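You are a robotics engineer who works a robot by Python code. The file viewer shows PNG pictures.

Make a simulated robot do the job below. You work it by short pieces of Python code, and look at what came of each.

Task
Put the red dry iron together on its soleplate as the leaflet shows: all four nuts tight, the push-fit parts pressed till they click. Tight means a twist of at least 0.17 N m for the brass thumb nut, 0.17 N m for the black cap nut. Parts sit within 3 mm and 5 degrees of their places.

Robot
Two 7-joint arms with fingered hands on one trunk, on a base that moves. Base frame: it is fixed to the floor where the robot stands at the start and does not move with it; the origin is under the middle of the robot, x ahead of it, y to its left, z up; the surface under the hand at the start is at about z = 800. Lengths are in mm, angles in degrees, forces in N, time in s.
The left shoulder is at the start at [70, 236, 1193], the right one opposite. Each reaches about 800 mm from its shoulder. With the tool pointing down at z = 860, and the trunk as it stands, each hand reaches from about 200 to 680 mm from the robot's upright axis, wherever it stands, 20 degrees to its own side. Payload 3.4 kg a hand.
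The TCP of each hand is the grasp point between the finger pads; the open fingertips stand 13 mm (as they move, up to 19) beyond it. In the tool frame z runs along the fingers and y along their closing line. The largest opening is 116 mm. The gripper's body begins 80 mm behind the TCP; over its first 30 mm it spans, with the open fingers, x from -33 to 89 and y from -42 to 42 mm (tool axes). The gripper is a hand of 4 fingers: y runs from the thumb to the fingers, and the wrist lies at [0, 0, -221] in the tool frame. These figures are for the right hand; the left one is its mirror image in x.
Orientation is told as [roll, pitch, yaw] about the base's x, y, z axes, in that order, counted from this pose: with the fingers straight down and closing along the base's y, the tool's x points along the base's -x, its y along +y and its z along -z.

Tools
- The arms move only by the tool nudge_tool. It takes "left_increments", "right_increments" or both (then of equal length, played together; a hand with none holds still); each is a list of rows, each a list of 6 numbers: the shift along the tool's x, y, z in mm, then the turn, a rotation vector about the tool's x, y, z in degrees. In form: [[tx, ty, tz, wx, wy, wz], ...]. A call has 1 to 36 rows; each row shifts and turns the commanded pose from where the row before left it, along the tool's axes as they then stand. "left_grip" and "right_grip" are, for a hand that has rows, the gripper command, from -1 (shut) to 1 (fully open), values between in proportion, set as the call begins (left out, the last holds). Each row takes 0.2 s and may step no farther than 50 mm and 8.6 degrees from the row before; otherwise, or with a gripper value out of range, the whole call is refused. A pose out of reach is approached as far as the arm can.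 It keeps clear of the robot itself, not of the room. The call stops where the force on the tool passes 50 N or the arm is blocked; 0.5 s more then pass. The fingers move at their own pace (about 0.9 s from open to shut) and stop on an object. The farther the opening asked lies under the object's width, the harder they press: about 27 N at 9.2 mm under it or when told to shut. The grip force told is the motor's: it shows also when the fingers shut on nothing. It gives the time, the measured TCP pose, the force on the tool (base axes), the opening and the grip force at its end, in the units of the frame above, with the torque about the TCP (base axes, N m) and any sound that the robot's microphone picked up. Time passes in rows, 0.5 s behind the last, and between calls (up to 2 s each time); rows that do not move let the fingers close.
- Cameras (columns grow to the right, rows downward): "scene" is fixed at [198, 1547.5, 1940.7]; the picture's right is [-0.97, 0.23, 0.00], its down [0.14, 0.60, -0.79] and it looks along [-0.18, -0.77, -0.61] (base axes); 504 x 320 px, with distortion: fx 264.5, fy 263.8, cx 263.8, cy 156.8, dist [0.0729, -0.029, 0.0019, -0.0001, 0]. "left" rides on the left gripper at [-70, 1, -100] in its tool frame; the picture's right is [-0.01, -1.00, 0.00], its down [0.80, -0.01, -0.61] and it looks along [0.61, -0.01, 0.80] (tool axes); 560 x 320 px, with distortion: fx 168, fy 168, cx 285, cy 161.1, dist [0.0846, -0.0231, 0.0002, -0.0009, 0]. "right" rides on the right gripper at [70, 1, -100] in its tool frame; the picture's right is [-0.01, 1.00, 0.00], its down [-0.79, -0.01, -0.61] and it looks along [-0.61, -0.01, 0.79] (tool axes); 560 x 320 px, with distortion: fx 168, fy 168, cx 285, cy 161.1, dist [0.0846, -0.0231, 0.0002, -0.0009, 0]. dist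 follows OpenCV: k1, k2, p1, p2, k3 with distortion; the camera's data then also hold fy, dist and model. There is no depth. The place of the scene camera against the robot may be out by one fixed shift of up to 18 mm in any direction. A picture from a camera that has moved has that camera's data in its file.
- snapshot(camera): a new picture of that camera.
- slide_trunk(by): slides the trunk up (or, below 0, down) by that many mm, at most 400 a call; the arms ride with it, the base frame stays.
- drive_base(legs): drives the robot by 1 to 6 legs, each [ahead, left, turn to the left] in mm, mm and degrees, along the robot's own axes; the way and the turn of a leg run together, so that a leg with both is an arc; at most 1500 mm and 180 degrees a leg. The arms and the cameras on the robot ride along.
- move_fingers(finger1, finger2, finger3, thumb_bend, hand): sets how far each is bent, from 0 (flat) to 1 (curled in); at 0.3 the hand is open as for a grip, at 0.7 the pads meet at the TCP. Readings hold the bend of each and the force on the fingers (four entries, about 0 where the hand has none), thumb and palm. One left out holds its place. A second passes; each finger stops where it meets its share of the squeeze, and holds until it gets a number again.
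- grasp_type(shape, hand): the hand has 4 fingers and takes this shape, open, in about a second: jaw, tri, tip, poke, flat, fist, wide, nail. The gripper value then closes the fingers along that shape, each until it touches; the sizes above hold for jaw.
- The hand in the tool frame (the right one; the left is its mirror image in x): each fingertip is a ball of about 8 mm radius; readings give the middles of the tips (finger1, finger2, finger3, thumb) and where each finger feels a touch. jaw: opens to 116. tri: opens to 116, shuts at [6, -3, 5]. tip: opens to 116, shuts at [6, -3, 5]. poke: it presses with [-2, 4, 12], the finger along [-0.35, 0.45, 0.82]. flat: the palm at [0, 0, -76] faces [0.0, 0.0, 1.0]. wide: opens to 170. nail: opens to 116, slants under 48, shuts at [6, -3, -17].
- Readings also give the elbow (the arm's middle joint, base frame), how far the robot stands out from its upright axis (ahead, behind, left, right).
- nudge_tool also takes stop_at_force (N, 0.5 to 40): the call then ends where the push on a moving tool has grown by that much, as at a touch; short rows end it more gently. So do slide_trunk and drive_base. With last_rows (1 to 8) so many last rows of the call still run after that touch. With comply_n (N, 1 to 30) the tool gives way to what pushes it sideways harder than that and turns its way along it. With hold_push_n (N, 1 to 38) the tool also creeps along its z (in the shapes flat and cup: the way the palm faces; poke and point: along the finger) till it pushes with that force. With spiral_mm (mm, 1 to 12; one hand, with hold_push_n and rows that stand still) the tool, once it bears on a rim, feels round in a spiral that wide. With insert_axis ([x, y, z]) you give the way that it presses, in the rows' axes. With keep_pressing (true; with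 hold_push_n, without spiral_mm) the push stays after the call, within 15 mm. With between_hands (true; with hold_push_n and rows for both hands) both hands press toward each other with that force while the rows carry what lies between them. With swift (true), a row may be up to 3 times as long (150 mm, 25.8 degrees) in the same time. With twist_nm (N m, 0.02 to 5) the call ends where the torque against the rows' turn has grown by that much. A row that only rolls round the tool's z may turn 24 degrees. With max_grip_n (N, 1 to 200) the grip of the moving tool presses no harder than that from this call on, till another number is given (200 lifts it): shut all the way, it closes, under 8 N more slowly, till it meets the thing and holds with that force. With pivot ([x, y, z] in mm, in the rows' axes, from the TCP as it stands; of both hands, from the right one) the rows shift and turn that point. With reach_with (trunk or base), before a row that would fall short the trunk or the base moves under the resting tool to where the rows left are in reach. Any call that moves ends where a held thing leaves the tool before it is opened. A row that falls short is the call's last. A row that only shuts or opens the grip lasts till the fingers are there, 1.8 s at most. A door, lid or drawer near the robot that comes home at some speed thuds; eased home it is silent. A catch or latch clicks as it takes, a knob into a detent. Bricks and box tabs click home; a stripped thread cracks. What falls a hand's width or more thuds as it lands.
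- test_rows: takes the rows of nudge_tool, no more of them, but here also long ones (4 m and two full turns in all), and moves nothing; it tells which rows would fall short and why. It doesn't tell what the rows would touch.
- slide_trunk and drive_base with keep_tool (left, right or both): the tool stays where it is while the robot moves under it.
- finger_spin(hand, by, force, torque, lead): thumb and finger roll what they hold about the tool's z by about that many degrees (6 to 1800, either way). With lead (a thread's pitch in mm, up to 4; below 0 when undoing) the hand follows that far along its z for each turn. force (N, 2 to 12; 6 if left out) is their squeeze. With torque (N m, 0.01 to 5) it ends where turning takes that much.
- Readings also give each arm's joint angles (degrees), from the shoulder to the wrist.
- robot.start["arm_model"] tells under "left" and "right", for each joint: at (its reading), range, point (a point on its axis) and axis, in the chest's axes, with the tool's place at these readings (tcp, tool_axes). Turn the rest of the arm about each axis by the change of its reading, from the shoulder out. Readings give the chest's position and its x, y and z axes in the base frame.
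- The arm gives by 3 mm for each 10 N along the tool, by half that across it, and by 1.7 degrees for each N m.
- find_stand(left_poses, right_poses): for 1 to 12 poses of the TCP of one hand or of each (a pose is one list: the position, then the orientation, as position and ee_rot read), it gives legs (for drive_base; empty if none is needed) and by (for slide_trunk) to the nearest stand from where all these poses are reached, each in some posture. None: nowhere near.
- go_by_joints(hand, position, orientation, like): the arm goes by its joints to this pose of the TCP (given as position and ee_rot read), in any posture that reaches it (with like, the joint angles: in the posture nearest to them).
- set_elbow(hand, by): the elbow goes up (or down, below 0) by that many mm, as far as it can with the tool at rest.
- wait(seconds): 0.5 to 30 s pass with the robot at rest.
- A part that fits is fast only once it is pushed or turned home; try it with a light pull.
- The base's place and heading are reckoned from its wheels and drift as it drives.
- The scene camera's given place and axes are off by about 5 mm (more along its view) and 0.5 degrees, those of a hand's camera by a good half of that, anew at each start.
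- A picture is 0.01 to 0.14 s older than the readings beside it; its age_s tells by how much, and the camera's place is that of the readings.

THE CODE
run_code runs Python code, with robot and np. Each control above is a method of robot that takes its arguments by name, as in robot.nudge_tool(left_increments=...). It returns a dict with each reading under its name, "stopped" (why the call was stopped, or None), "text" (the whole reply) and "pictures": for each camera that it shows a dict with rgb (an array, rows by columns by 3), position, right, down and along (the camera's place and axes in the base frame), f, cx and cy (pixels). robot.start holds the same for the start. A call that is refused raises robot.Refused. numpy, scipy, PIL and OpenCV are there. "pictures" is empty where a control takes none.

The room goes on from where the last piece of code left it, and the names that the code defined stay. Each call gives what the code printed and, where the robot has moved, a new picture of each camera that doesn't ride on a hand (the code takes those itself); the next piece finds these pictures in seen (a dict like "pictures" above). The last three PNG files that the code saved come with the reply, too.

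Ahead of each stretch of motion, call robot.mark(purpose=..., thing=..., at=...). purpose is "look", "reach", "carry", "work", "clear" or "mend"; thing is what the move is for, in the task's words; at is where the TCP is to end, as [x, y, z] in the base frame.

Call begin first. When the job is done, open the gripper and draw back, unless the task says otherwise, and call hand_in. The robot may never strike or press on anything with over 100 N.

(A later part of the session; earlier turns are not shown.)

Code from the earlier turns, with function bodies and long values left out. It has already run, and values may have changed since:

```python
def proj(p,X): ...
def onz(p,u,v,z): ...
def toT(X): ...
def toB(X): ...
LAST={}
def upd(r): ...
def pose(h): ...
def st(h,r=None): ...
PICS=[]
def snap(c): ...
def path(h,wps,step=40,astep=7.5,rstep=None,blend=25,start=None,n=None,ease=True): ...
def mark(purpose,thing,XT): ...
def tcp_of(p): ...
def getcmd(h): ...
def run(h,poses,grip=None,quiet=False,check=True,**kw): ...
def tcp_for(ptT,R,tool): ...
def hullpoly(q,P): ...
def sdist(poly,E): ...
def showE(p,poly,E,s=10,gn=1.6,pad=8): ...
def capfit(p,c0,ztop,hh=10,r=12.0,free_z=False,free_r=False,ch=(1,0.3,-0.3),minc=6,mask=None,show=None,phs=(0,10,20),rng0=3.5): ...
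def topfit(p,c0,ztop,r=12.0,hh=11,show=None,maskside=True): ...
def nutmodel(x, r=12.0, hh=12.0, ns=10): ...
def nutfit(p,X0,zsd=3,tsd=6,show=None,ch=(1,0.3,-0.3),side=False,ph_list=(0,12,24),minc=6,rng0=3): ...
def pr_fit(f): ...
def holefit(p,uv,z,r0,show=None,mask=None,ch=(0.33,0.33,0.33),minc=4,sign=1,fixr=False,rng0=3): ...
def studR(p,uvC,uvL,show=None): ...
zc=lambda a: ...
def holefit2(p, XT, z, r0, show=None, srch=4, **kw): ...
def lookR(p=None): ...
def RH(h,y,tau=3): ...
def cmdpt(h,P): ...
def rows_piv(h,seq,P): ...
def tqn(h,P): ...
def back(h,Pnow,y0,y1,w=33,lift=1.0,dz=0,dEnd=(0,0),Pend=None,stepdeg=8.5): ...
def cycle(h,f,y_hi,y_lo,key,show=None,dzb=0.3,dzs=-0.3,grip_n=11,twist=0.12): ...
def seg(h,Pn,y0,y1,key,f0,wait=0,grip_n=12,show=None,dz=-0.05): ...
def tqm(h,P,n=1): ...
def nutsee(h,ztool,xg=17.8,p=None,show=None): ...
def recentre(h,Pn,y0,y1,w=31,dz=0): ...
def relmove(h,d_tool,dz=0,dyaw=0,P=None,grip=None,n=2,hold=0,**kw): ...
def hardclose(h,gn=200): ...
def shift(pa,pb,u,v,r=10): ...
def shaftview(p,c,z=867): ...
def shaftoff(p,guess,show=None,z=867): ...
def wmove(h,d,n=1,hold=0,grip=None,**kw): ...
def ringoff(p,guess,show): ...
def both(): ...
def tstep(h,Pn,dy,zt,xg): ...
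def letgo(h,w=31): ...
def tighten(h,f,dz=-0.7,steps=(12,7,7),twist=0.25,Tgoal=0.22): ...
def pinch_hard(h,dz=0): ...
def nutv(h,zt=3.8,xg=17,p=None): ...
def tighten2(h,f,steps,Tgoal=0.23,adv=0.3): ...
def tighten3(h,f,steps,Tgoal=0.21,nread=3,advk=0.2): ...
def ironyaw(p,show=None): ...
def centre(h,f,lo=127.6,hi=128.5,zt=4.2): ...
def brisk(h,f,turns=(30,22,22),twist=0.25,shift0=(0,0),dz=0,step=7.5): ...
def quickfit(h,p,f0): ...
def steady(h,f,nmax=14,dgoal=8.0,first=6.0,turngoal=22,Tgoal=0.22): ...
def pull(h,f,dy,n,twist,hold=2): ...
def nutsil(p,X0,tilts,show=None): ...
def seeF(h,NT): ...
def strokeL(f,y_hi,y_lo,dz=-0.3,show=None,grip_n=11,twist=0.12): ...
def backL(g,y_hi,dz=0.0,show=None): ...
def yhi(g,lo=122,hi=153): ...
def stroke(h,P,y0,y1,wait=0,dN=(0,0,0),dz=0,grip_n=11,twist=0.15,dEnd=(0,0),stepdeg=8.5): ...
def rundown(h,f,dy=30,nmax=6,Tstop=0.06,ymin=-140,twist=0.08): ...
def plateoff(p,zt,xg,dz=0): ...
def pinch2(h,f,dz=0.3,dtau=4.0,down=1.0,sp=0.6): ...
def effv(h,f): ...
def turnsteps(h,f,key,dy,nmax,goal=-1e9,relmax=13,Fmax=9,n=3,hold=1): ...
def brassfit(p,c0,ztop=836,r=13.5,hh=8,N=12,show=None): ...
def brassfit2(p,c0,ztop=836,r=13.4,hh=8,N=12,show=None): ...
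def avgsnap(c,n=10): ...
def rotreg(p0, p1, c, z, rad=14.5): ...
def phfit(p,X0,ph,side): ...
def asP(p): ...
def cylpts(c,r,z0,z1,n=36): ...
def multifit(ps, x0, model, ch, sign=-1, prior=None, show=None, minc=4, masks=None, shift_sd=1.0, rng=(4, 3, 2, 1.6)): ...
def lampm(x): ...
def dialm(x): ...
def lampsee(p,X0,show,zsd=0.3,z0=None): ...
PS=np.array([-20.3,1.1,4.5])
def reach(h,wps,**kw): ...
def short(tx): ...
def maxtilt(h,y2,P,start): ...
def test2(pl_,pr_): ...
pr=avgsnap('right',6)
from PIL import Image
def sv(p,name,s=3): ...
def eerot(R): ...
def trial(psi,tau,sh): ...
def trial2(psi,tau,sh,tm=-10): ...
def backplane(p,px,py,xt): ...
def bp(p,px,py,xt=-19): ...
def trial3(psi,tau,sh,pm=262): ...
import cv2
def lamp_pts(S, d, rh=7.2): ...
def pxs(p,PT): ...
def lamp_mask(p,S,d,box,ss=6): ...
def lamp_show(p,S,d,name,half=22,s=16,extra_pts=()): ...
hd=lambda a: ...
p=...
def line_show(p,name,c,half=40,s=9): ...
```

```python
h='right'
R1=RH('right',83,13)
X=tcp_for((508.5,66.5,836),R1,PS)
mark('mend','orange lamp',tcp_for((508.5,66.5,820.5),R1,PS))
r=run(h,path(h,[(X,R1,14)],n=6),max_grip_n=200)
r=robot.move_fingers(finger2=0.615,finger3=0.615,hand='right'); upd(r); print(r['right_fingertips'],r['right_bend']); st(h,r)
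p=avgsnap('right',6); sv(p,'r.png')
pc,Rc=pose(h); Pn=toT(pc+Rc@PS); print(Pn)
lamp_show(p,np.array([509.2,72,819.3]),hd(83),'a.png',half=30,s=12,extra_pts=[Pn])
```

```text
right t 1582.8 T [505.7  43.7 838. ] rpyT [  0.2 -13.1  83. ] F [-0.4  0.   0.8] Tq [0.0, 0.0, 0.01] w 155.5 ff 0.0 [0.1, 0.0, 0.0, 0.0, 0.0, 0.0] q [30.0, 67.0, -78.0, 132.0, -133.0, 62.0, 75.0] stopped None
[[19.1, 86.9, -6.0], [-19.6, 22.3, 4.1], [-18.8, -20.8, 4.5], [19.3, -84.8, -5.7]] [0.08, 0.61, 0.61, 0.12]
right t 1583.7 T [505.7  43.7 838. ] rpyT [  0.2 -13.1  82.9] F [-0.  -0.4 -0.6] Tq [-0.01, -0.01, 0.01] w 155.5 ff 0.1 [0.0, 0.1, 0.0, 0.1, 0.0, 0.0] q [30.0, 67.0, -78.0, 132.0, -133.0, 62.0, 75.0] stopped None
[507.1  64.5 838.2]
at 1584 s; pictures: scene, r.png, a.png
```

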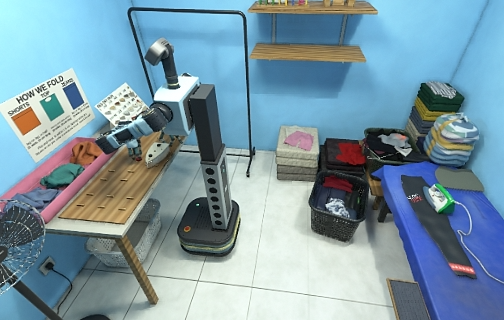

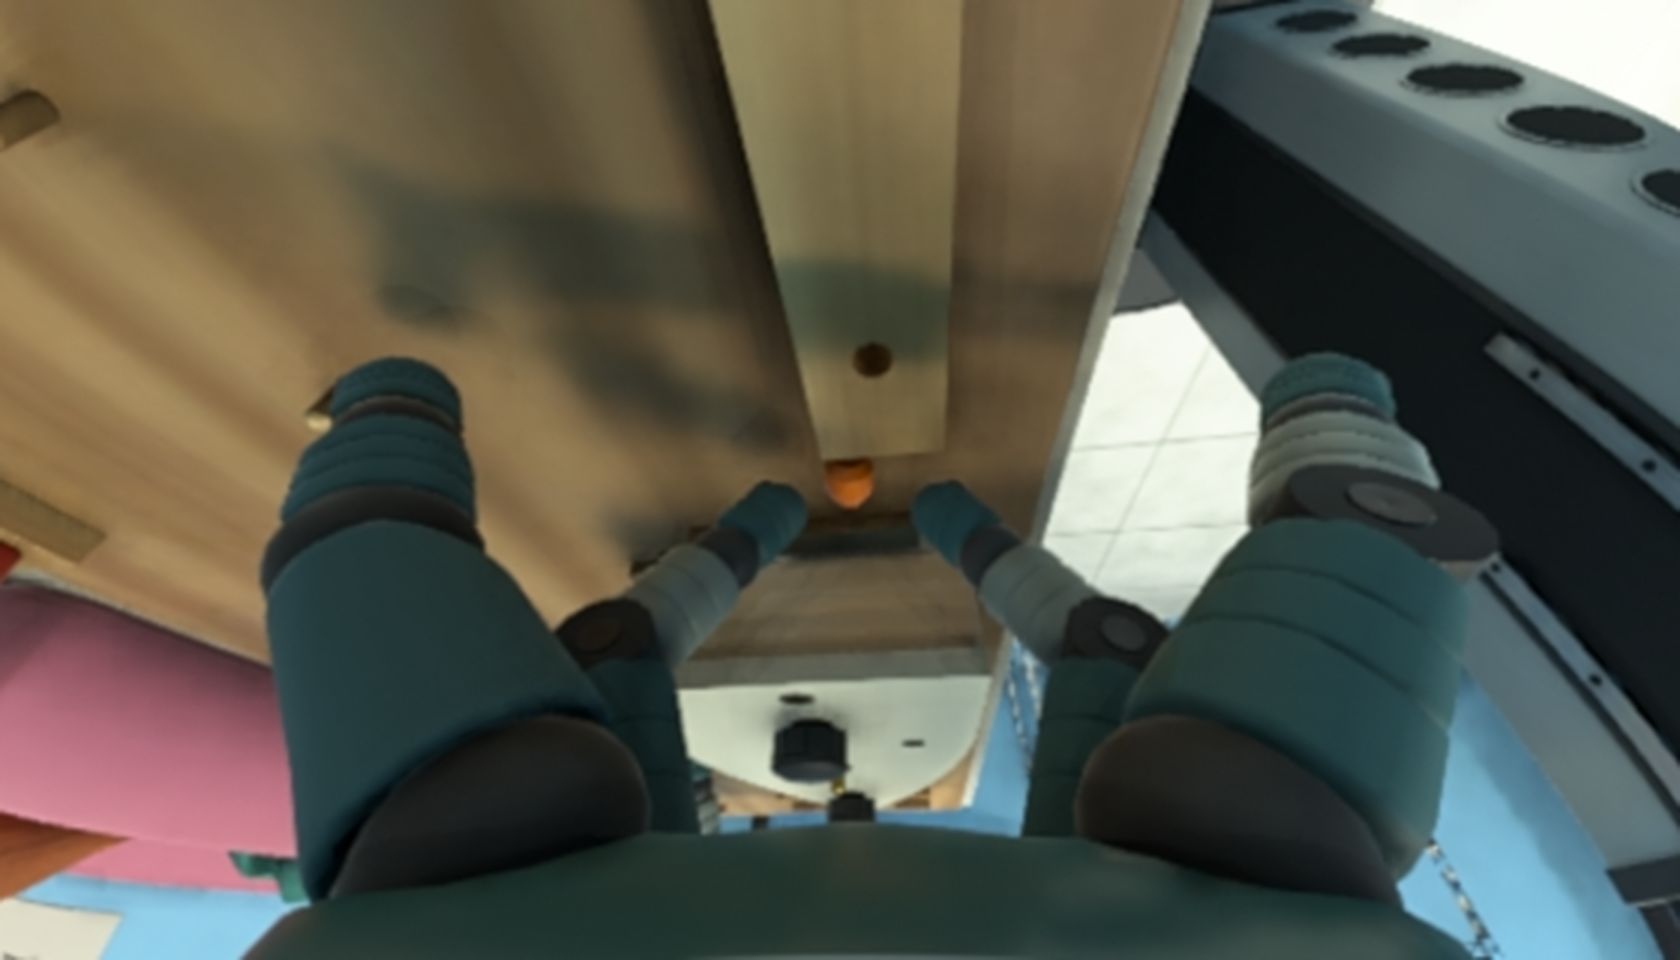

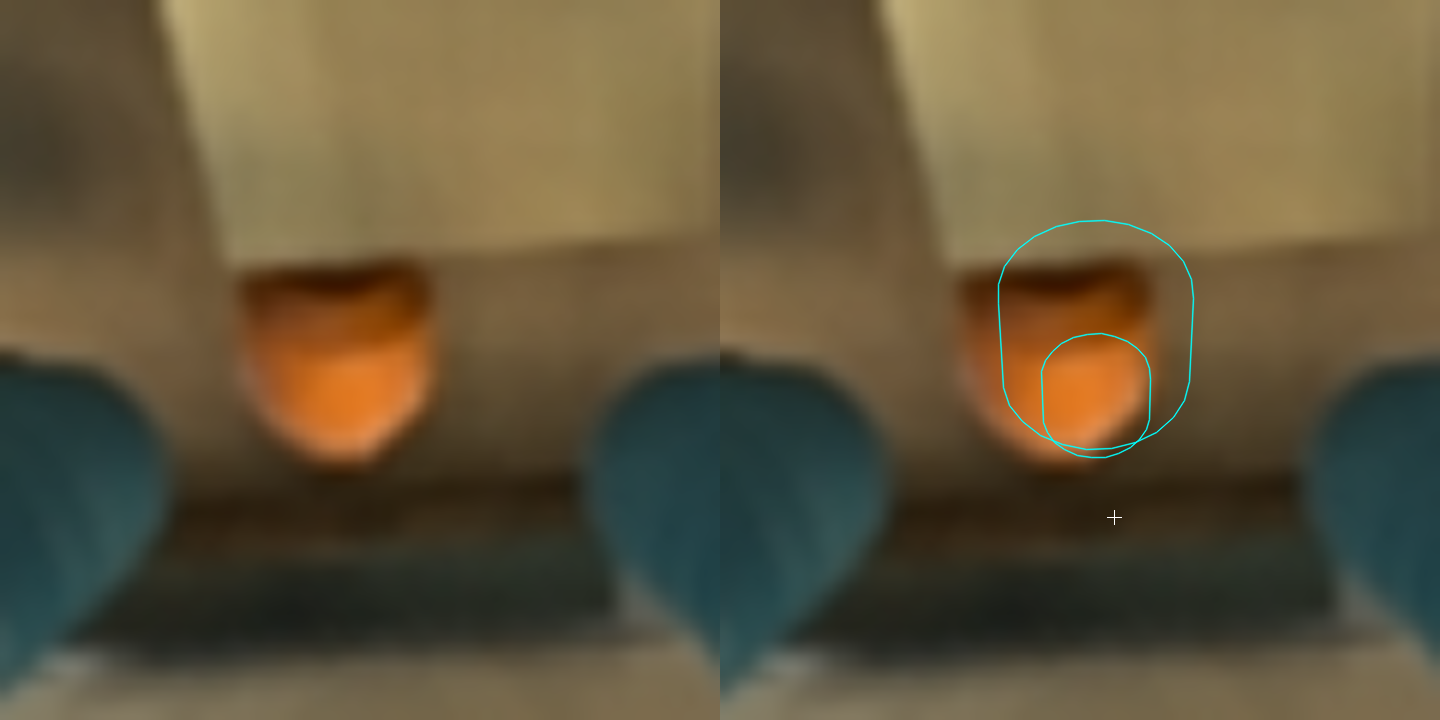

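```python
print(tcp_of(p)); 
pt,Rt=tcp_of(p)
print(toT(pt), toT(pt+Rt@PS), proj(p,pt+Rt@PS), proj(p,pc+Rc@PS))
print(toT(pc)); print(toT(getcmd(h)[0]))
p=avgsnap('right',6); pt,Rt=tcp_of(p); print(toT(pt), p['age_s'])
def lampfit_lying(p,S0,a0,rowmin=None):
    c=pxs(p,[S0])[0]; box=(int(c[0]-16),int(c[1]-16),int(c[0]+16),int(c[1]+16))
    im=p['rgb'][box[1]:box[3],box[0]:box[2]].astype(float)
    o=(im[...,0]-1.0*im[...,2]-0.45*im[...,1])/(im.sum(2)/3+25)
    return o,box
o,box=lampfit_lying(p,np.array([511,72,819.3]),83)
np.set_printoptions(linewidth=220); print(box); print((o[4:26,4:28]*100).astype(int))
```

```text
(array([ 489.6, -136.7,  836.3]), array([[-0.4, -0.9,  0.1],
       [-0.9,  0.5,  0.2],
       [-0.2,  0. , -1. ]]))
[506.6  42.5 836.3] [508.   63.3 836.4] [286.1 171.2] [287.4 173.7]
[505.7  43.7 838. ]
[505.8  44.  836.7]
[506.6  42.5 836.3] 0.045
(267, 145, 299, 177)
[[ 10   5  -1  -3  -3  -1  -2  -1   0   0   0   0   1   2   3   3   4   4   5   6   7   7   8   9]
 [ 10   7   1  -2  -2  -2  -2  -1  -1   0   0   0   1   2   2   3   3   4   5   5   6   7   7   7]
 [ 11   9   2  -2  -2  -2  -2  -1  -1  -1   0   0   1   2   3   4   6   7   8   7   7   7   8   9]
 [ 12  11   5   0   0   1   1   2   2   3   5   6   6  10  14  19  24  27  24  17  15  13  13  14]
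 [ 12  12  11  10  15  21  26  31  34  34  37  36  38  45  52  64  68  65  52  34  22  16  14  14]
 [ 12  13  14  20  38  57  65  75  79  79  78  78  79  80  84  87  88  82  73  49  24  15  13  13]
 [ 12  12  15  25  50  70  72  69  69  73  82  89  90  92  92  84  82  86  84  59  28  16  13  12]
 [ 10  12  15  25  46  65  65  60  61  62  65  69  74  81  85  86  90  94  92  64  30  17  13  12]
 [ 10  12  15  25  43  62  61  58  62  64  64  66  72  84  91  94 100 100  90  59  32  18  13  11]
 [ 10  11  15  27  43  59  62  62  64  67  67  69  76  87  94  99 102  97  80  55  33  18  12  10]
 [  8  10  15  26  42  60  67  70  73  77  76  75  79  85  90  94  92  85  74  57  37  20  12   9]
 [  8  10  13  21  34  53  65  72  78  84  83  80  78  75  77  78  77  74  69  57  40  22  13  10]
 [  7   8  11  16  25  43  60  71  79  83  81  78  73  70  73  75  75  71  64  53  39  23  14  10]
 [  8   8  10  12  18  34  53  70  80  86  85  83  80  80  79  79  76  68  56  46  36  21  12  10]
 [  8   9  11  12  17  30  49  68  80  87  86  86  85  85  83  80  75  63  48  45  34  18  11  11]
 [  8  10  10  12  18  26  41  62  76  82  85  87  86  86  83  77  69  55  41  41  30  15  11  11]
 [  8   9   9  10  17  23  31  48  63  74  80  84  85  83  76  66  56  46  42  38  22  12   9   9]
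 [  7   8   8   9  14  22  27  36  48  60  68  73  75  71  61  49  43  43  42  29  15  10   8   8]
 [  6   7   7   8  10  17  24  31  38  46  51  54  57  54  44  40  41  41  30  17  12  10   9   9]
 [  7   8   8   7   8  11  16  25  34  39  41  44  46  44  36  39  43  30  19  13  12  13  11  11]
 [  9  10   9   8   9  10  11  16  25  33  40  47  49  47  38  38  30  18  14  13  14  15  14  13]
 [ 11  12  12  11  11  11  10  11  17  25  36  45  47  43  33  26  19  15  13  14  15  16  16  15]]
at 1584 s; pictures: scene
```

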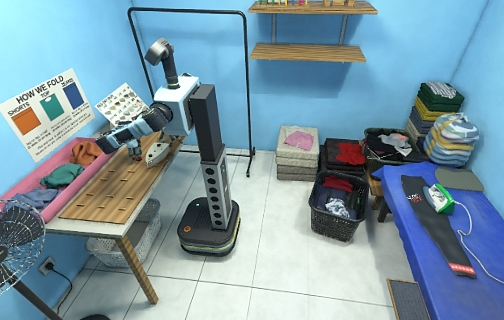

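```python
r=wmove(h,[3.2,3.5,-10],n=3)
r=wmove(h,[0,0,-9],n=9,stop_at_force=1.5)
print(r.get('right_touch'))
p=avgsnap('right',6); pt,Rt=tcp_of(p); Pn=toT(pt+Rt@PS); print(Pn)
lamp_show(p,Pn+5.5*hd(83)+[0,0,-1],hd(83),'a.png',half=30,s=12,extra_pts=[Pn]); sv(p,'r.png')
```

```text
right t 1584.8 T [508.1  48.  827.4] rpyT [  0.2 -13.1  82.9] F [ 0.3 -0.3  0.1] Tq [-0.01, 0.02, 0.03] w 155.5 ff 0.0 [0.1, 0.0, 0.1, 0.0, 0.1, 0.1] q [30.0, 66.0, -78.0, 130.0, -134.0, 61.0, 75.0] stopped None
right t 1586.8 T [508.8  47.3 823.2] rpyT [  0.1 -13.1  82.9] F [ 0.4 -0.5  0.8] Tq [-0.04, -0.05, 0.0] w 155.5 ff 1.1 [0.0, 0.1, 1.2, 0.0, 0.1, 0.0] q [29.0, 65.0, -79.0, 130.0, -135.0, 61.0, 75.0] stopped stopped in row 7 (right hand): the force on the tool changed by as much as was asked; the commanded pose now lies on the row's line, as far along as the tool got
[None, None, [-14.0, -22.4, 14.7], None]
[509.1  67.7 823.2]
at 1587 s; pictures: scene, a.png, r.png
```

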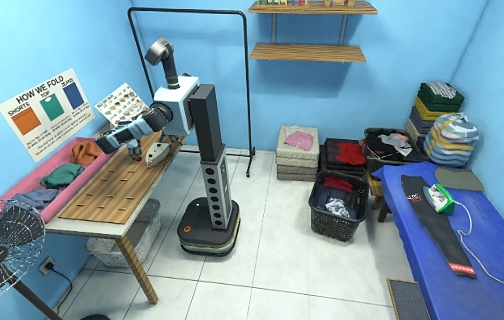

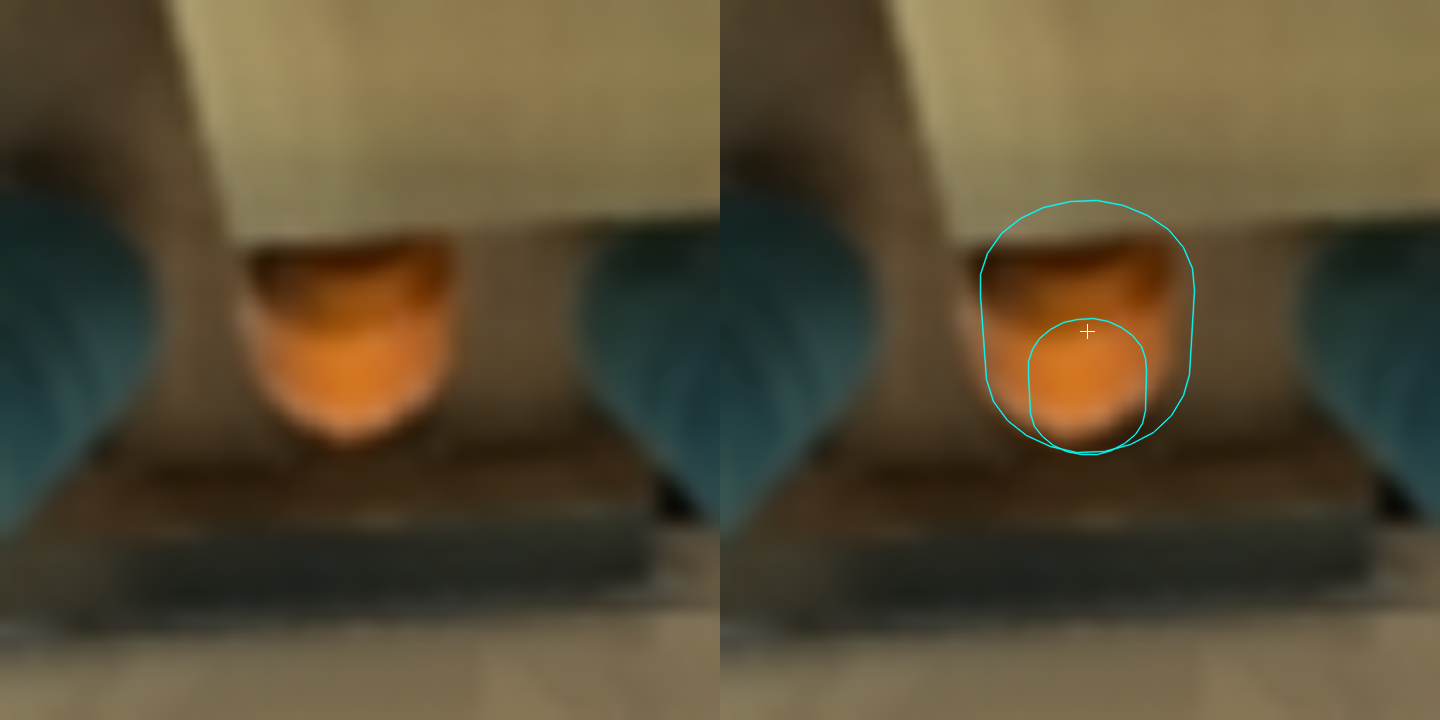

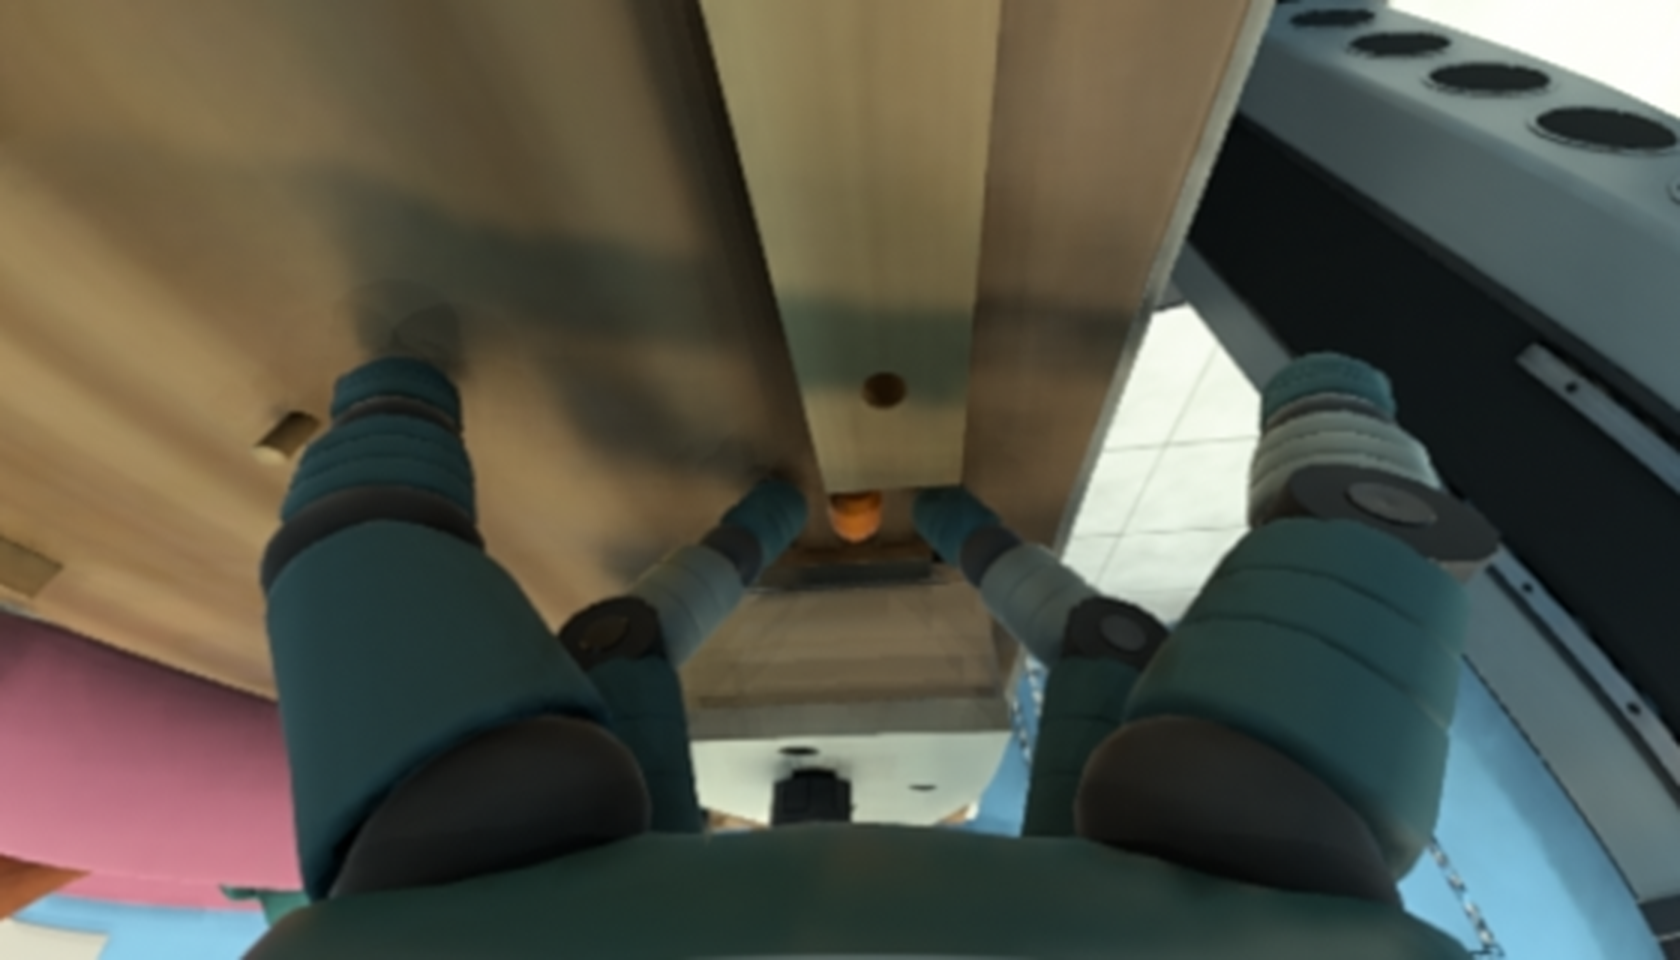

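```python
print(LAST.get('left_touch'),LAST.get('left_fingertips'))
for i in range(3):
    r=robot.wait(seconds=0.5); upd(r)
    print(r.get('right_touch'),r['right_fingertips'],r['right_finger forces'],toT(np.array(r['right_position'])),r.get('right_mean force'),r['right_force'])
print(r['text'][:1800])
```

```text
[[-20.3, 11.8, 2.6], None, None, [-18.8, -12.2, 2.8]] [[-19.2, 26.1, 5.1], [19.2, 27.4, 4.8], [19.4, -26.8, 5.4], [-19.3, -26.6, 4.9]]
None [[19.1, 86.9, -6.0], [-18.8, 20.8, 4.0], [-18.9, -20.6, 3.5], [19.3, -84.8, -5.7]] [0.1, 0.1, 0.0, 0.0, 0.0, 0.0] [507.5  47.1 822. ] [-0.07, -0.29, 0.69] [-0.2, 0.1, -0.4]
[None, None, [-14.0, -23.1, 14.0], None] [[19.1, 86.9, -6.0], [-18.8, 20.8, 4.0], [-19.0, -20.9, 4.6], [19.3, -84.8, -5.7]] [0.0, 0.0, 0.6, 0.0, 0.1, 0.0] [507.7  47.  822.3] [-0.08, 0.04, 0.63] [-0.1, -0.1, 0.8]
None [[19.1, 86.9, -6.0], [-18.8, 20.8, 4.0], [-18.9, -22.0, 5.1], [19.3, -84.8, -5.7]] [0.1, 0.0, 0.3, 0.0, 0.1, 0.0] [507.5  47.1 822.2] [0.27, 0.1, 0.61] [-0.2, 0.8, 0.0]
clock: 1588.3
left_position: [681.9, -13.2, 849.6]
left_ee_rot: [0.2, -0.2, -0.6]
left_force: [0.1, -0.1, -0.2]
left_mean force: [0.05, 0.24, -0.12]
left_torque: [0.01, 0.0, 0.0]
left_grip_width: 36.8
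left_finger_force: 0.0
left_shape: tip
left_bend: [0.57, 0.57, 0.57, 0.57]
left_finger forces: [0.0, 0.0, 0.0, 0.0, 0.0, 0.0]
left_fingertips: [[-19.2, 26.1, 5.1], [19.2, 27.4, 4.8], [19.4, -26.8, 5.4], [-19.3, -26.6, 4.9]]
left_joint angles: [65.1, 18.1, -96.2, 91.0, -114.6, 77.4, 7.1]
left_elbow: [693.2, 284.1, 1149.1]
right_position: [492.1, -132.8, 822.2]
right_ee_rot: [0.2, -13.1, 62.5]
right_force: [-0.2, 0.8, 0.0]
right_mean force: [0.27, 0.1, 0.61]
right_torque: [-0.01, 0.01, 0.04]
right_grip_width: 155.5
right_finger_force: 0.3
right_shape: fingers
right_bend: [0.08, 0.61, 0.61, 0.12]
right_finger forces: [0.1, 0.0, 0.3, 0.0, 0.1, 0.0]
right_fingertips: [[19.1, 86.9, -6.0], [-18.8, 20.8, 4.0], [-18.9, -22.0, 5.1], [19.3, -84.8, -5.7]]
right_joint angles: [29.3, 65.1, -78.7, 129.5, -134.8, 60.6, 74.9]
right_elbow: [268.4, -377.8, 1149.1]
trunk travel left (down, up): [-774.0, 166.0]
robot x, y, heading: [295.3, 114.3, -20.4]
stands out: [499.0, 263.0, 354.0, 538.0]
chest position: [300.9, 113.9, 1267.3]
chest axes: [[0.9366, -0.3504, -0.0021], [0.3504, 0.9366, 0.0008], [0.0017, -0.0015, 1.0]]
at 1588 s; pictures: scene
```

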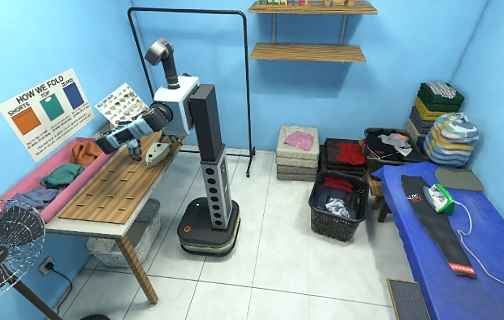

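```python
p=avgsnap('right',10); pt,Rt=tcp_of(p); Pn=toT(pt+Rt@PS); print(Pn)
im=p['rgb'].astype(float)
# strip end edge rows at some columns
def edge_row(p,col,r0,r1,chw=(0,1,0)):
    v=(p['rgb'][r0:r1,col-1:col+2].astype(float)@np.array(chw,float)).mean(1); g=np.abs(np.diff(v)); k=np.argmax(g)
    w=g[max(k-2,0):k+3]; return r0+0.5+np.sum(w*np.arange(max(k-2,0),k+3))/w.sum()
zb=Pn[2]-10.3
for col in [280,285,290,299]:
    rr=edge_row(p,col,156,170); print(col,round(rr,2),[np.round(toT(onz(p,col,rr,zb+dz))-Pn,1) for dz in (12,13)])
rr=edge_row(p,285,174,186,(1,0,-1)); print('lamp far',rr)
for s in [4,5,6,7,8]:
    H,Pg=lamp_pts(Pn+s*hd(83)+[0,0,-3.0],hd(83)); print(s,pxs(p,np.vstack([H,Pg]))[:,1].max().round(2), pxs(p,H)[:,1].max().round(2))
for i in (763,764):
    q=PICS[i]
q=PICS[764]
for col in [282,286,290]:
    rr=edge_row(q,col,112,124); print(col,round(rr,2),[np.round(toT(onz(q,col,rr,812+dz)),1) for dz in (12,13)])
```

```text
[508.7  67.9 822.6]
280 164.35 [array([  3.3, -11.7,   1.7]), array([  3.1, -12.9,   2.7])]
285 163.84 [array([ -0.6, -11.7,   1.7]), array([ -0.8, -13. ,   2.7])]
290 163.61 [array([ -4.4, -11.5,   1.7]), array([ -4.5, -12.8,   2.7])]
299 162.57 [array([-11.3, -11.8,   1.7]), array([-11.3, -13.1,   2.7])]
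lamp far 179.5125566104395
4 178.51 178.16
5 179.16 178.84
6 179.81 179.51
7 180.44 180.17
8 181.07 180.83
282 119.35 [array([509.2,  54.9, 824. ]), array([509.1,  54.2, 825. ])]
286 118.89 [array([505. ,  54.9, 824. ]), array([504.9,  54.2, 825. ])]
290 118.32 [array([500.9,  54.8, 824. ]), array([500.8,  54. , 825. ])]
at 1588 s; pictures: none, as the robot has not moved
```

```python
mark('mend','orange lamp',toT(pose(h)[0]))
r=wmove(h,[0,0,0],n=1,max_grip_n=2)
def ftxt(r,h='right'): print(r['clock'],r[h+'_fingertips'][1:3],r[h+'_finger forces'],r.get(h+'_touch'),r[h+'_force'])
for i in range(4):
    r=robot.move_fingers(finger2=0.74,finger3=0.74,hand='right'); upd(r); ftxt(r)
    ff=r['right_finger forces']
    if ff[1]>0.8 and ff[2]>0.8: break
p=avgsnap('right',6); pt,Rt=tcp_of(p); Pn=toT(pt+Rt@PS); print(Pn)
lamp_show(p,Pn+5.5*hd(83)+[0,0,-3],hd(83),'a.png',half=30,s=12,extra_pts=[Pn])
```

```text
right t 1588.7 T [507.7  47.  822.4] rpyT [  0.1 -13.1  82.9] F [0.8 0.8 0.6] Tq [0.01, -0.04, -0.01] w 155.4 ff 0.8 [0.1, 0.1, 0.6, 0.0, 0.0, 0.1] q [29.0, 65.0, -79.0, 130.0, -135.0, 60.0, 75.0] stopped None
1590.2 [[-18.4, 17.6, 4.0], [-19.3, -20.7, 4.9]] [0.0, 0.0, 0.8, 0.1, 0.1, 0.1] [None, None, [-13.4, -22.9, 14.5], None] [0.0, 0.4, -0.1]
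1591.1 [[-18.4, 15.2, 4.3], [-19.1, -20.2, 4.6]] [0.0, 0.0, 0.9, 0.0, 0.0, 0.1] [None, None, [-13.6, -22.3, 13.4], None] [0.7, 0.2, 1.3]
1592.6 [[-19.3, 10.4, 3.7], [-19.1, -20.2, 4.6]] [0.0, 0.0, 1.5, 0.0, 0.0, 0.0] [None, None, [-14.3, -22.0, 14.8], None] [-1.4, -0.4, 2.5]
1594.1 [[-18.7, 6.3, 1.6], [-19.1, -20.2, 4.6]] [0.0, 0.8, 2.4, 0.1, 0.0, 0.1] [None, [-17.4, -0.9, 5.2], [-14.6, -19.7, 11.5], None] [-0.1, -0.8, 1.5]
[508.7  67.7 823. ]
at 1594 s; pictures: scene, a.png
```

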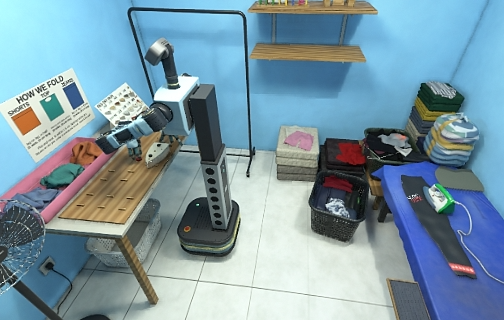

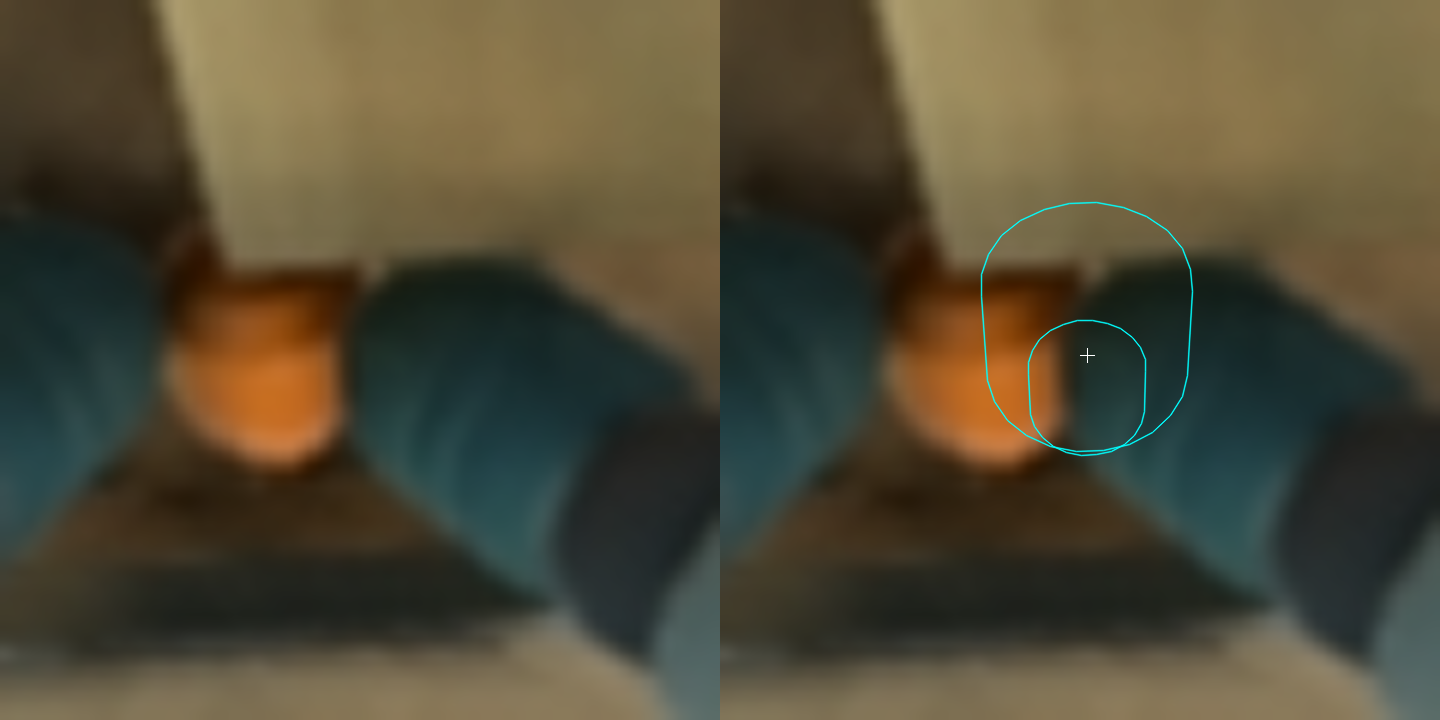

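```python
def lampc(p,c=(280,171),half=22):
    x0,y0=c[0]-half,c[1]-half
    im=p['rgb'][y0:y0+2*half,x0:x0+2*half].astype(float)
    o=(im[...,0]-1.0*im[...,2]-0.45*im[...,1]); w=np.clip((o-35)/30,0,1)
    yy,xx=np.mgrid[0:2*half,0:2*half]
    return np.array([x0+(w*xx).sum()/w.sum(), y0+(w*yy).sum()/w.sum(), w.sum()])
def cr(p,c=(283,171),half=26,s=9,g=1.3):
    im=np.clip(p['rgb'][c[1]-half:c[1]+half,c[0]-half:c[0]+half].astype(float)*g,0,255).astype(np.uint8)
    return cv2.resize(im,None,fx=s,fy=s,interpolation=cv2.INTER_CUBIC)
ims=[cr(p)]; print(lampc(p))
r=wmove(h,[0,0,3.5],n=3); ftxt(r); q=snap('right'); ims.append(cr(q)); print(lampc(q))
for i in range(2):
    r=robot.wait(seconds=1.5); upd(r); ftxt(r); q=snap('right'); ims.append(cr(q)); print(lampc(q))
Image.fromarray(np.hstack(ims)).save('a.png')
```

```text
[277.8 172.5 113.1]
right t 1595.1 T [507.8  47.2 824.3] rpyT [  0.2 -13.1  82.9] F [ 1.  -0.8  1.1] Tq [0.02, -0.03, -0.02] w 156.0 ff 0.5 [0.0, 0.5, 0.6, 0.0, 0.1, 0.0] q [30.0, 65.0, -78.0, 130.0, -135.0, 61.0, 75.0] stopped None
1595.1 [[-18.7, 6.3, 1.6], [-18.7, -20.9, 5.0]] [0.0, 0.5, 0.6, 0.0, 0.1, 0.0] [None, [-17.8, -1.3, 5.0], [-18.3, -14.1, 6.7], None] [0.7, -1.1, 1.1]
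[277.6 172.2 112.4]
1596.6 [[-18.7, 6.3, 1.6], [-18.7, -20.9, 5.0]] [0.0, 0.5, 0.5, 0.0, 0.0, 0.0] [None, [-17.9, -1.2, 4.7], [-18.2, -14.6, 7.0], None] [0.9, -1.2, 0.5]
[277.6 172.2 111. ]
1598.1 [[-18.7, 6.3, 1.6], [-18.7, -20.9, 5.0]] [0.0, 0.4, 0.4, 0.0, 0.0, 0.1] [None, [-17.8, -1.5, 5.4], [-17.5, -14.2, 7.3], None] [0.1, -0.7, 0.0]
[277.6 172.2 108.4]
at 1598 s; pictures: scene, a.png
```

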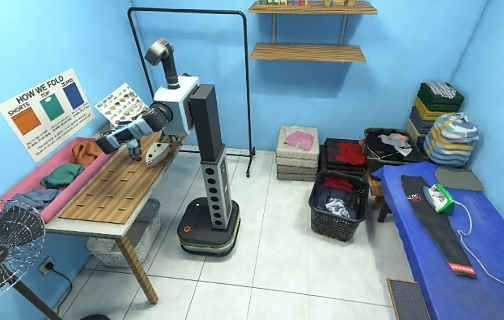

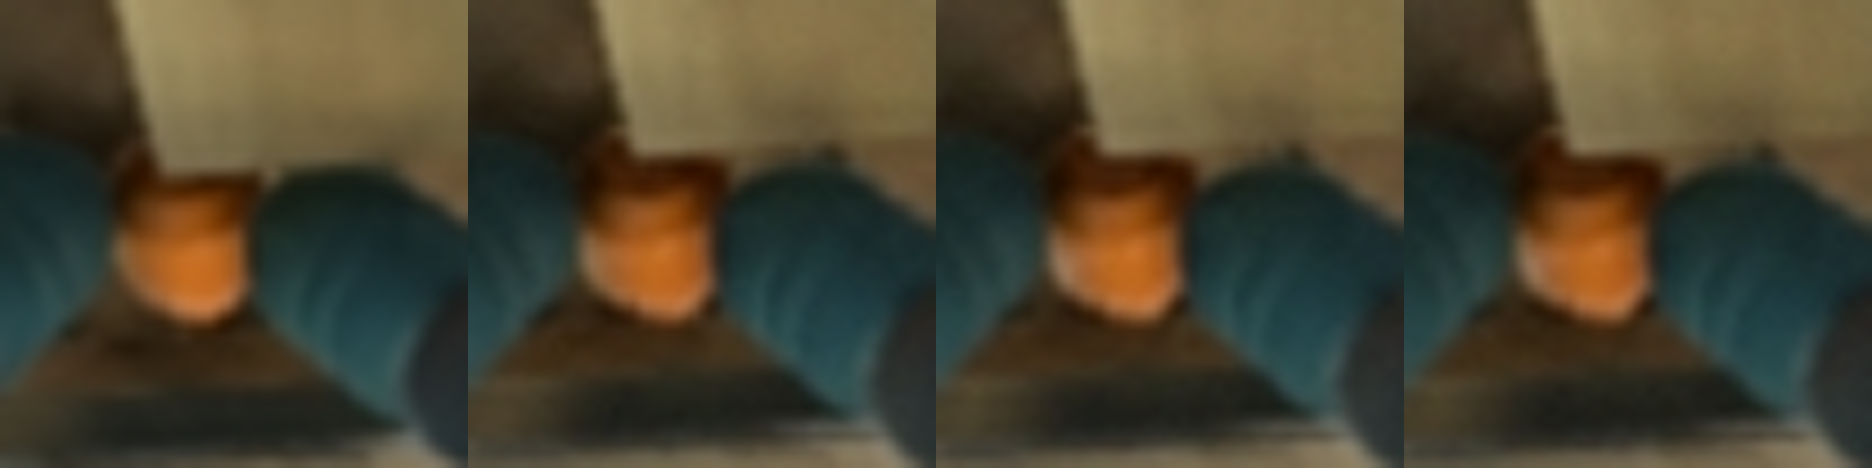

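```python
p=avgsnap('right',8); pt,Rt=tcp_of(p)
Ltool=np.array([-19.0,-7.6,8.3])
Ln=toT(pt+Rt@Ltool); print('lamp',Ln,proj(p,pt+Rt@Ltool), 'PS',toT(pt+Rt@PS))
def edge_col(p,row,c0,c1,chw=(0,1,0)):
    v=(p['rgb'][row-1:row+2,c0:c1].astype(float)@np.array(chw,float)).mean(0); g=np.diff(v); k=np.argmax(g)
    w=np.clip(g[max(k-2,0):k+3],0,None); return c0+0.5+np.sum(w*np.arange(max(k-2,0),min(k+3,len(g))))/w.sum()
for row in [100,115,130,145,155]:
    c=edge_col(p,row,250,282); print(row,round(c,1),np.round(toT(onz(p,c,row,824.5)),1))
for col in [280,285,299]:
    rr=edge_row(p,col,154,168); print(col,round(rr,2),np.round(toT(onz(p,col,rr,824.5)),1))
```

```text
lamp [517.9  67.6 820.7] [275.7 167.1] PS [509.3  69.  824.8]
100 259.4 [515.3   4.6 824.5]
115 263.3 [515.4  13.8 824.5]
130 267.3 [515.5  24.8 824.5]
145 270.7 [516.   37.9 824.5]
155 273.2 [516.2  48.3 824.5]
280 161.65 [512.5  56.5 824.5]
285 161.88 [508.7  57.3 824.5]
299 163.46 [498.2  60.7 824.5]
at 1598 s; pictures: none, as the robot has not moved
```

```python
pc,Rc=getcmd(h); X0=toT(pc)
mark('mend','orange lamp',X0+[-4.5,-23.5,10])
ps_=path(h,[(X0+[0,0,18],Rc,8),(X0+[-4.5,-23.5,18],Rc,8),(X0+[-4.5,-23.5,15],Rc,8)],n=10,blend=4)
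r=run(h,ps_); ftxt(r)
p=avgsnap('right',6); pt,Rt=tcp_of(p); Ln=toT(pt+Rt@np.array([-19.0,-6.1,8.3])); print('lamp',Ln,lampc(p))
for row in [115,130,145,155]:
    c=edge_col(p,row,250,282); print(row,round(c,1),np.round(toT(onz(p,c,row,824.5)),1))
Image.fromarray(cr(p,half=45,s=10)).save('a.png')
```

```text
right t 1600.7 T [504.1  27.  839.6] rpyT [  0.2 -12.6  82.9] F [-0.6  0.6  0.5] Tq [0.03, -0.01, 0.0] w 156.0 ff 0.3 [0.1, 0.5, 0.5, 0.1, 0.0, 0.0] q [30.0, 71.0, -77.0, 133.0, -132.0, 60.0, 73.0] stopped None
1600.7 [[-18.7, 6.3, 1.6], [-18.7, -20.9, 5.0]] [0.1, 0.5, 0.5, 0.1, 0.0, 0.0] [None, [-18.7, -0.8, 5.1], [-18.6, -13.4, 6.7], None] [-0.3, 0.8, 0.5]
lamp [512.3  44.4 835.2] [277.3 170.1 156.1]
115 264.3 [514.2   0.5 824.5]
130 267.8 [514.6  13.3 824.5]
145 271.4 [514.9  28.8 824.5]
155 279.8 [510.   41.5 824.5]
at 1601 s; pictures: scene, a.png
```

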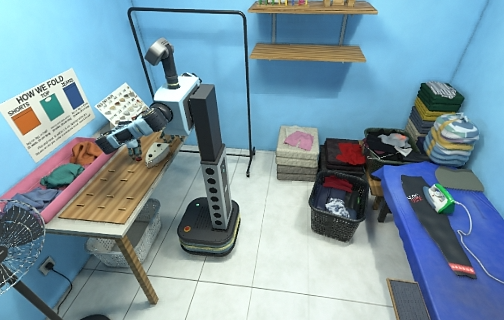

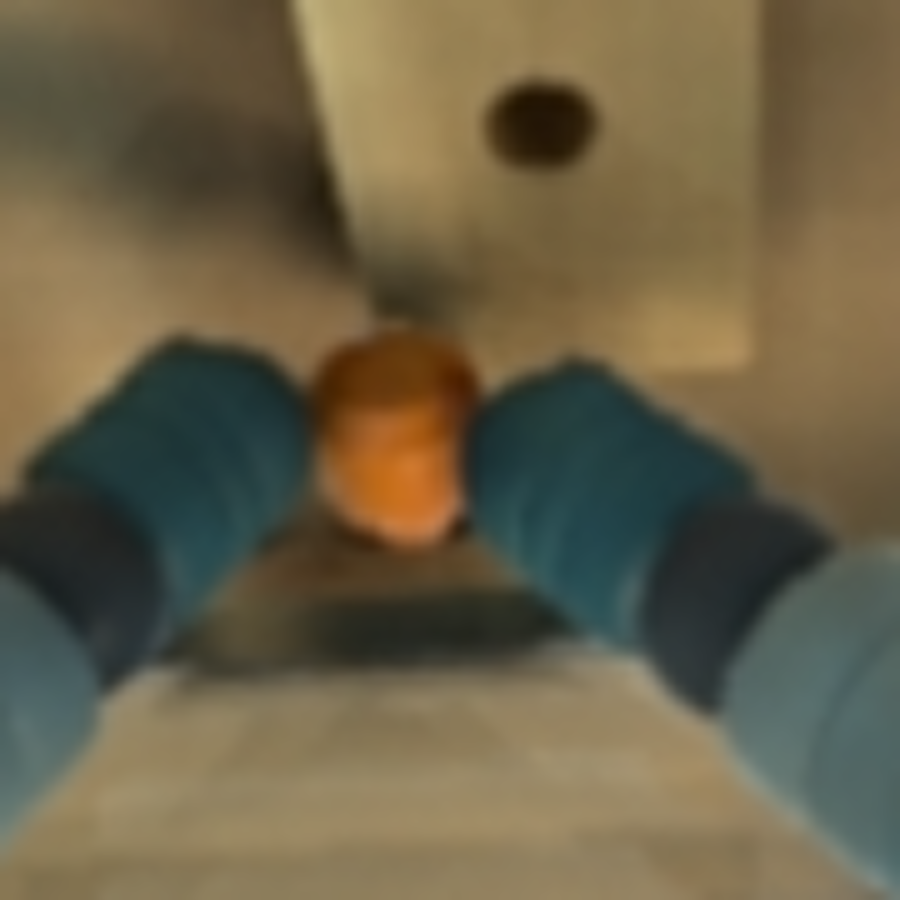

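```python
print(np.round(toT(onz(p,305,edge_row(p,305,156,168),824.5)),1))
r=wmove(h,[-1.2,0,-7.5],n=8,stop_at_force=4); ftxt(r)
p=avgsnap('right',4); pt,Rt=tcp_of(p); print(toT(pt+Rt@PS),lampc(p))
Image.fromarray(cr(p,half=45,s=10)).save('a.png')
```

```text
Traceback (most recent call last):
  File "code556", line 1, in <module>
    print(np.round(toT(onz(p,305,edge_row(p,305,156,168),824.5)),1))
                                 ~~~~~~~~^^^^^^^^^^^^^^^
  File "code551", line 6, in edge_row
    w=g[max(k-2,0):k+3]; return r0+0.5+np.sum(w*np.arange(max(k-2,0),k+3))/w.sum()
                                              ~^~~~~~~~~~~~~~~~~~~~~~~~~~
ValueError: operands could not be broadcast together with shapes (3,) (5,)
at 1601 s; pictures: none, as the robot has not moved
```

```python
print(np.round(toT(onz(p,305,162.6,824.5)),1))
r=wmove(h,[-1.2,0,-7.5],n=8,stop_at_force=4); ftxt(r)
p=avgsnap('right',4); pt,Rt=tcp_of(p); print(toT(pt+Rt@PS),lampc(p))
Image.fromarray(cr(p,half=45,s=10)).save('a.png')
```

```text
[489.   54.7 824.5]
right t 1602.5 T [503.5  26.3 832.9] rpyT [  0.2 -12.7  82.9] F [-0.1  0.3  1. ] Tq [0.0, -0.04, -0.03] w 156.0 ff 0.9 [0.1, 1.1, 1.0, 0.0, 0.0, 0.0] q [29.0, 71.0, -77.0, 132.0, -132.0, 59.0, 73.0] stopped None
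1602.5 [[-18.9, 4.8, 1.3], [-18.7, -20.9, 5.0]] [0.1, 1.1, 1.0, 0.0, 0.0, 0.0] [None, [-17.5, -1.6, 3.8], [-17.8, -14.5, 7.4], None] [0.0, 0.3, 1.0]
[504.   45.9 833.9] [277.  172.9 134.6]
at 1603 s; pictures: scene, a.png
```

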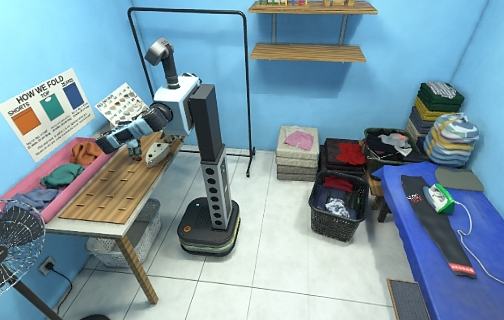

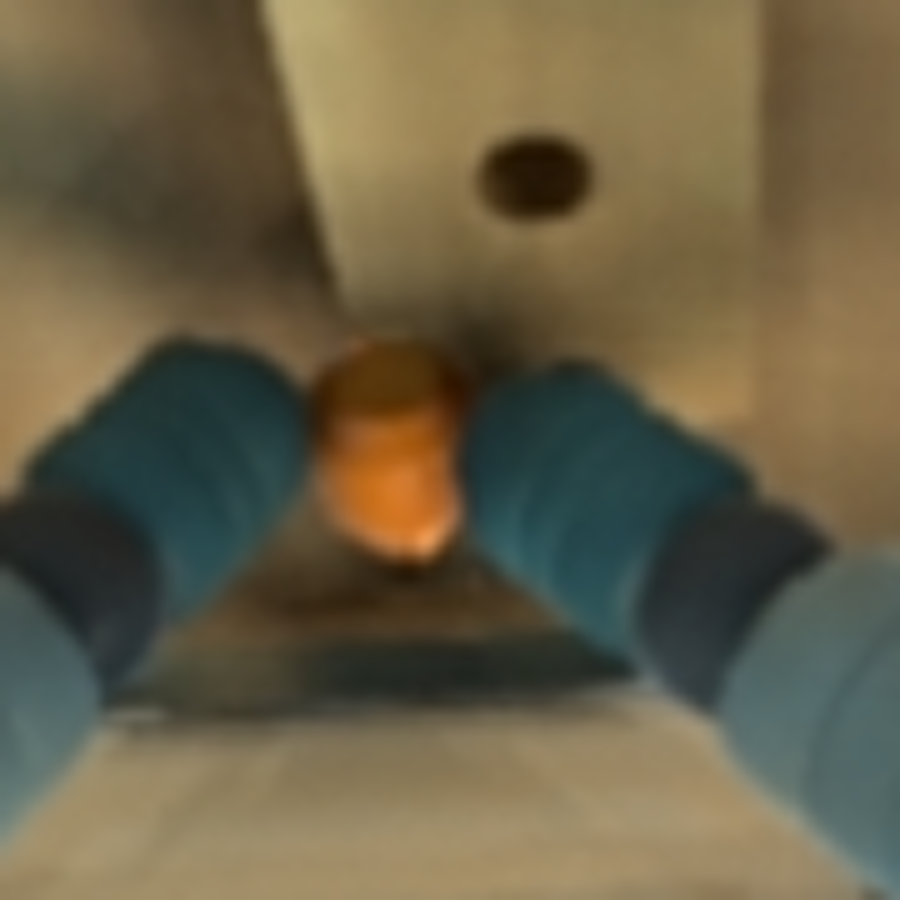

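```python
r=wmove(h,[0,0,-4],n=5,stop_at_force=4); ftxt(r)
p=avgsnap('right',4); pt,Rt=tcp_of(p); print(toT(pt+Rt@PS),lampc(p))
Image.fromarray(cr(p,half=45,s=10)).save('a.png')
```

```text
right t 1604.1 T [503.6  25.  832. ] rpyT [ -0.  -12.7  82.9] F [-0.4 -0.   1.5] Tq [0.04, -0.03, 0.01] w 156.0 ff 0.7 [0.0, 1.7, 0.7, 0.0, 0.0, 0.0] q [29.0, 70.0, -78.0, 132.0, -133.0, 59.0, 73.0] stopped stopped in row 5 (right hand): the force on the tool changed by as much as was asked; the commanded pose now lies on the row's line, as far along as the tool got
1604.1 [[-19.0, 5.6, 0.3], [-18.7, -20.9, 5.0]] [0.0, 1.7, 0.7, 0.0, 0.0, 0.0] [None, [-18.7, -0.9, 2.8], [-17.8, -14.0, 4.9], None] [-0.4, 0.1, 1.5]
[503.8  47.6 830.8] [276.9 175.  137.4]
at 1604 s; pictures: scene, a.png
```

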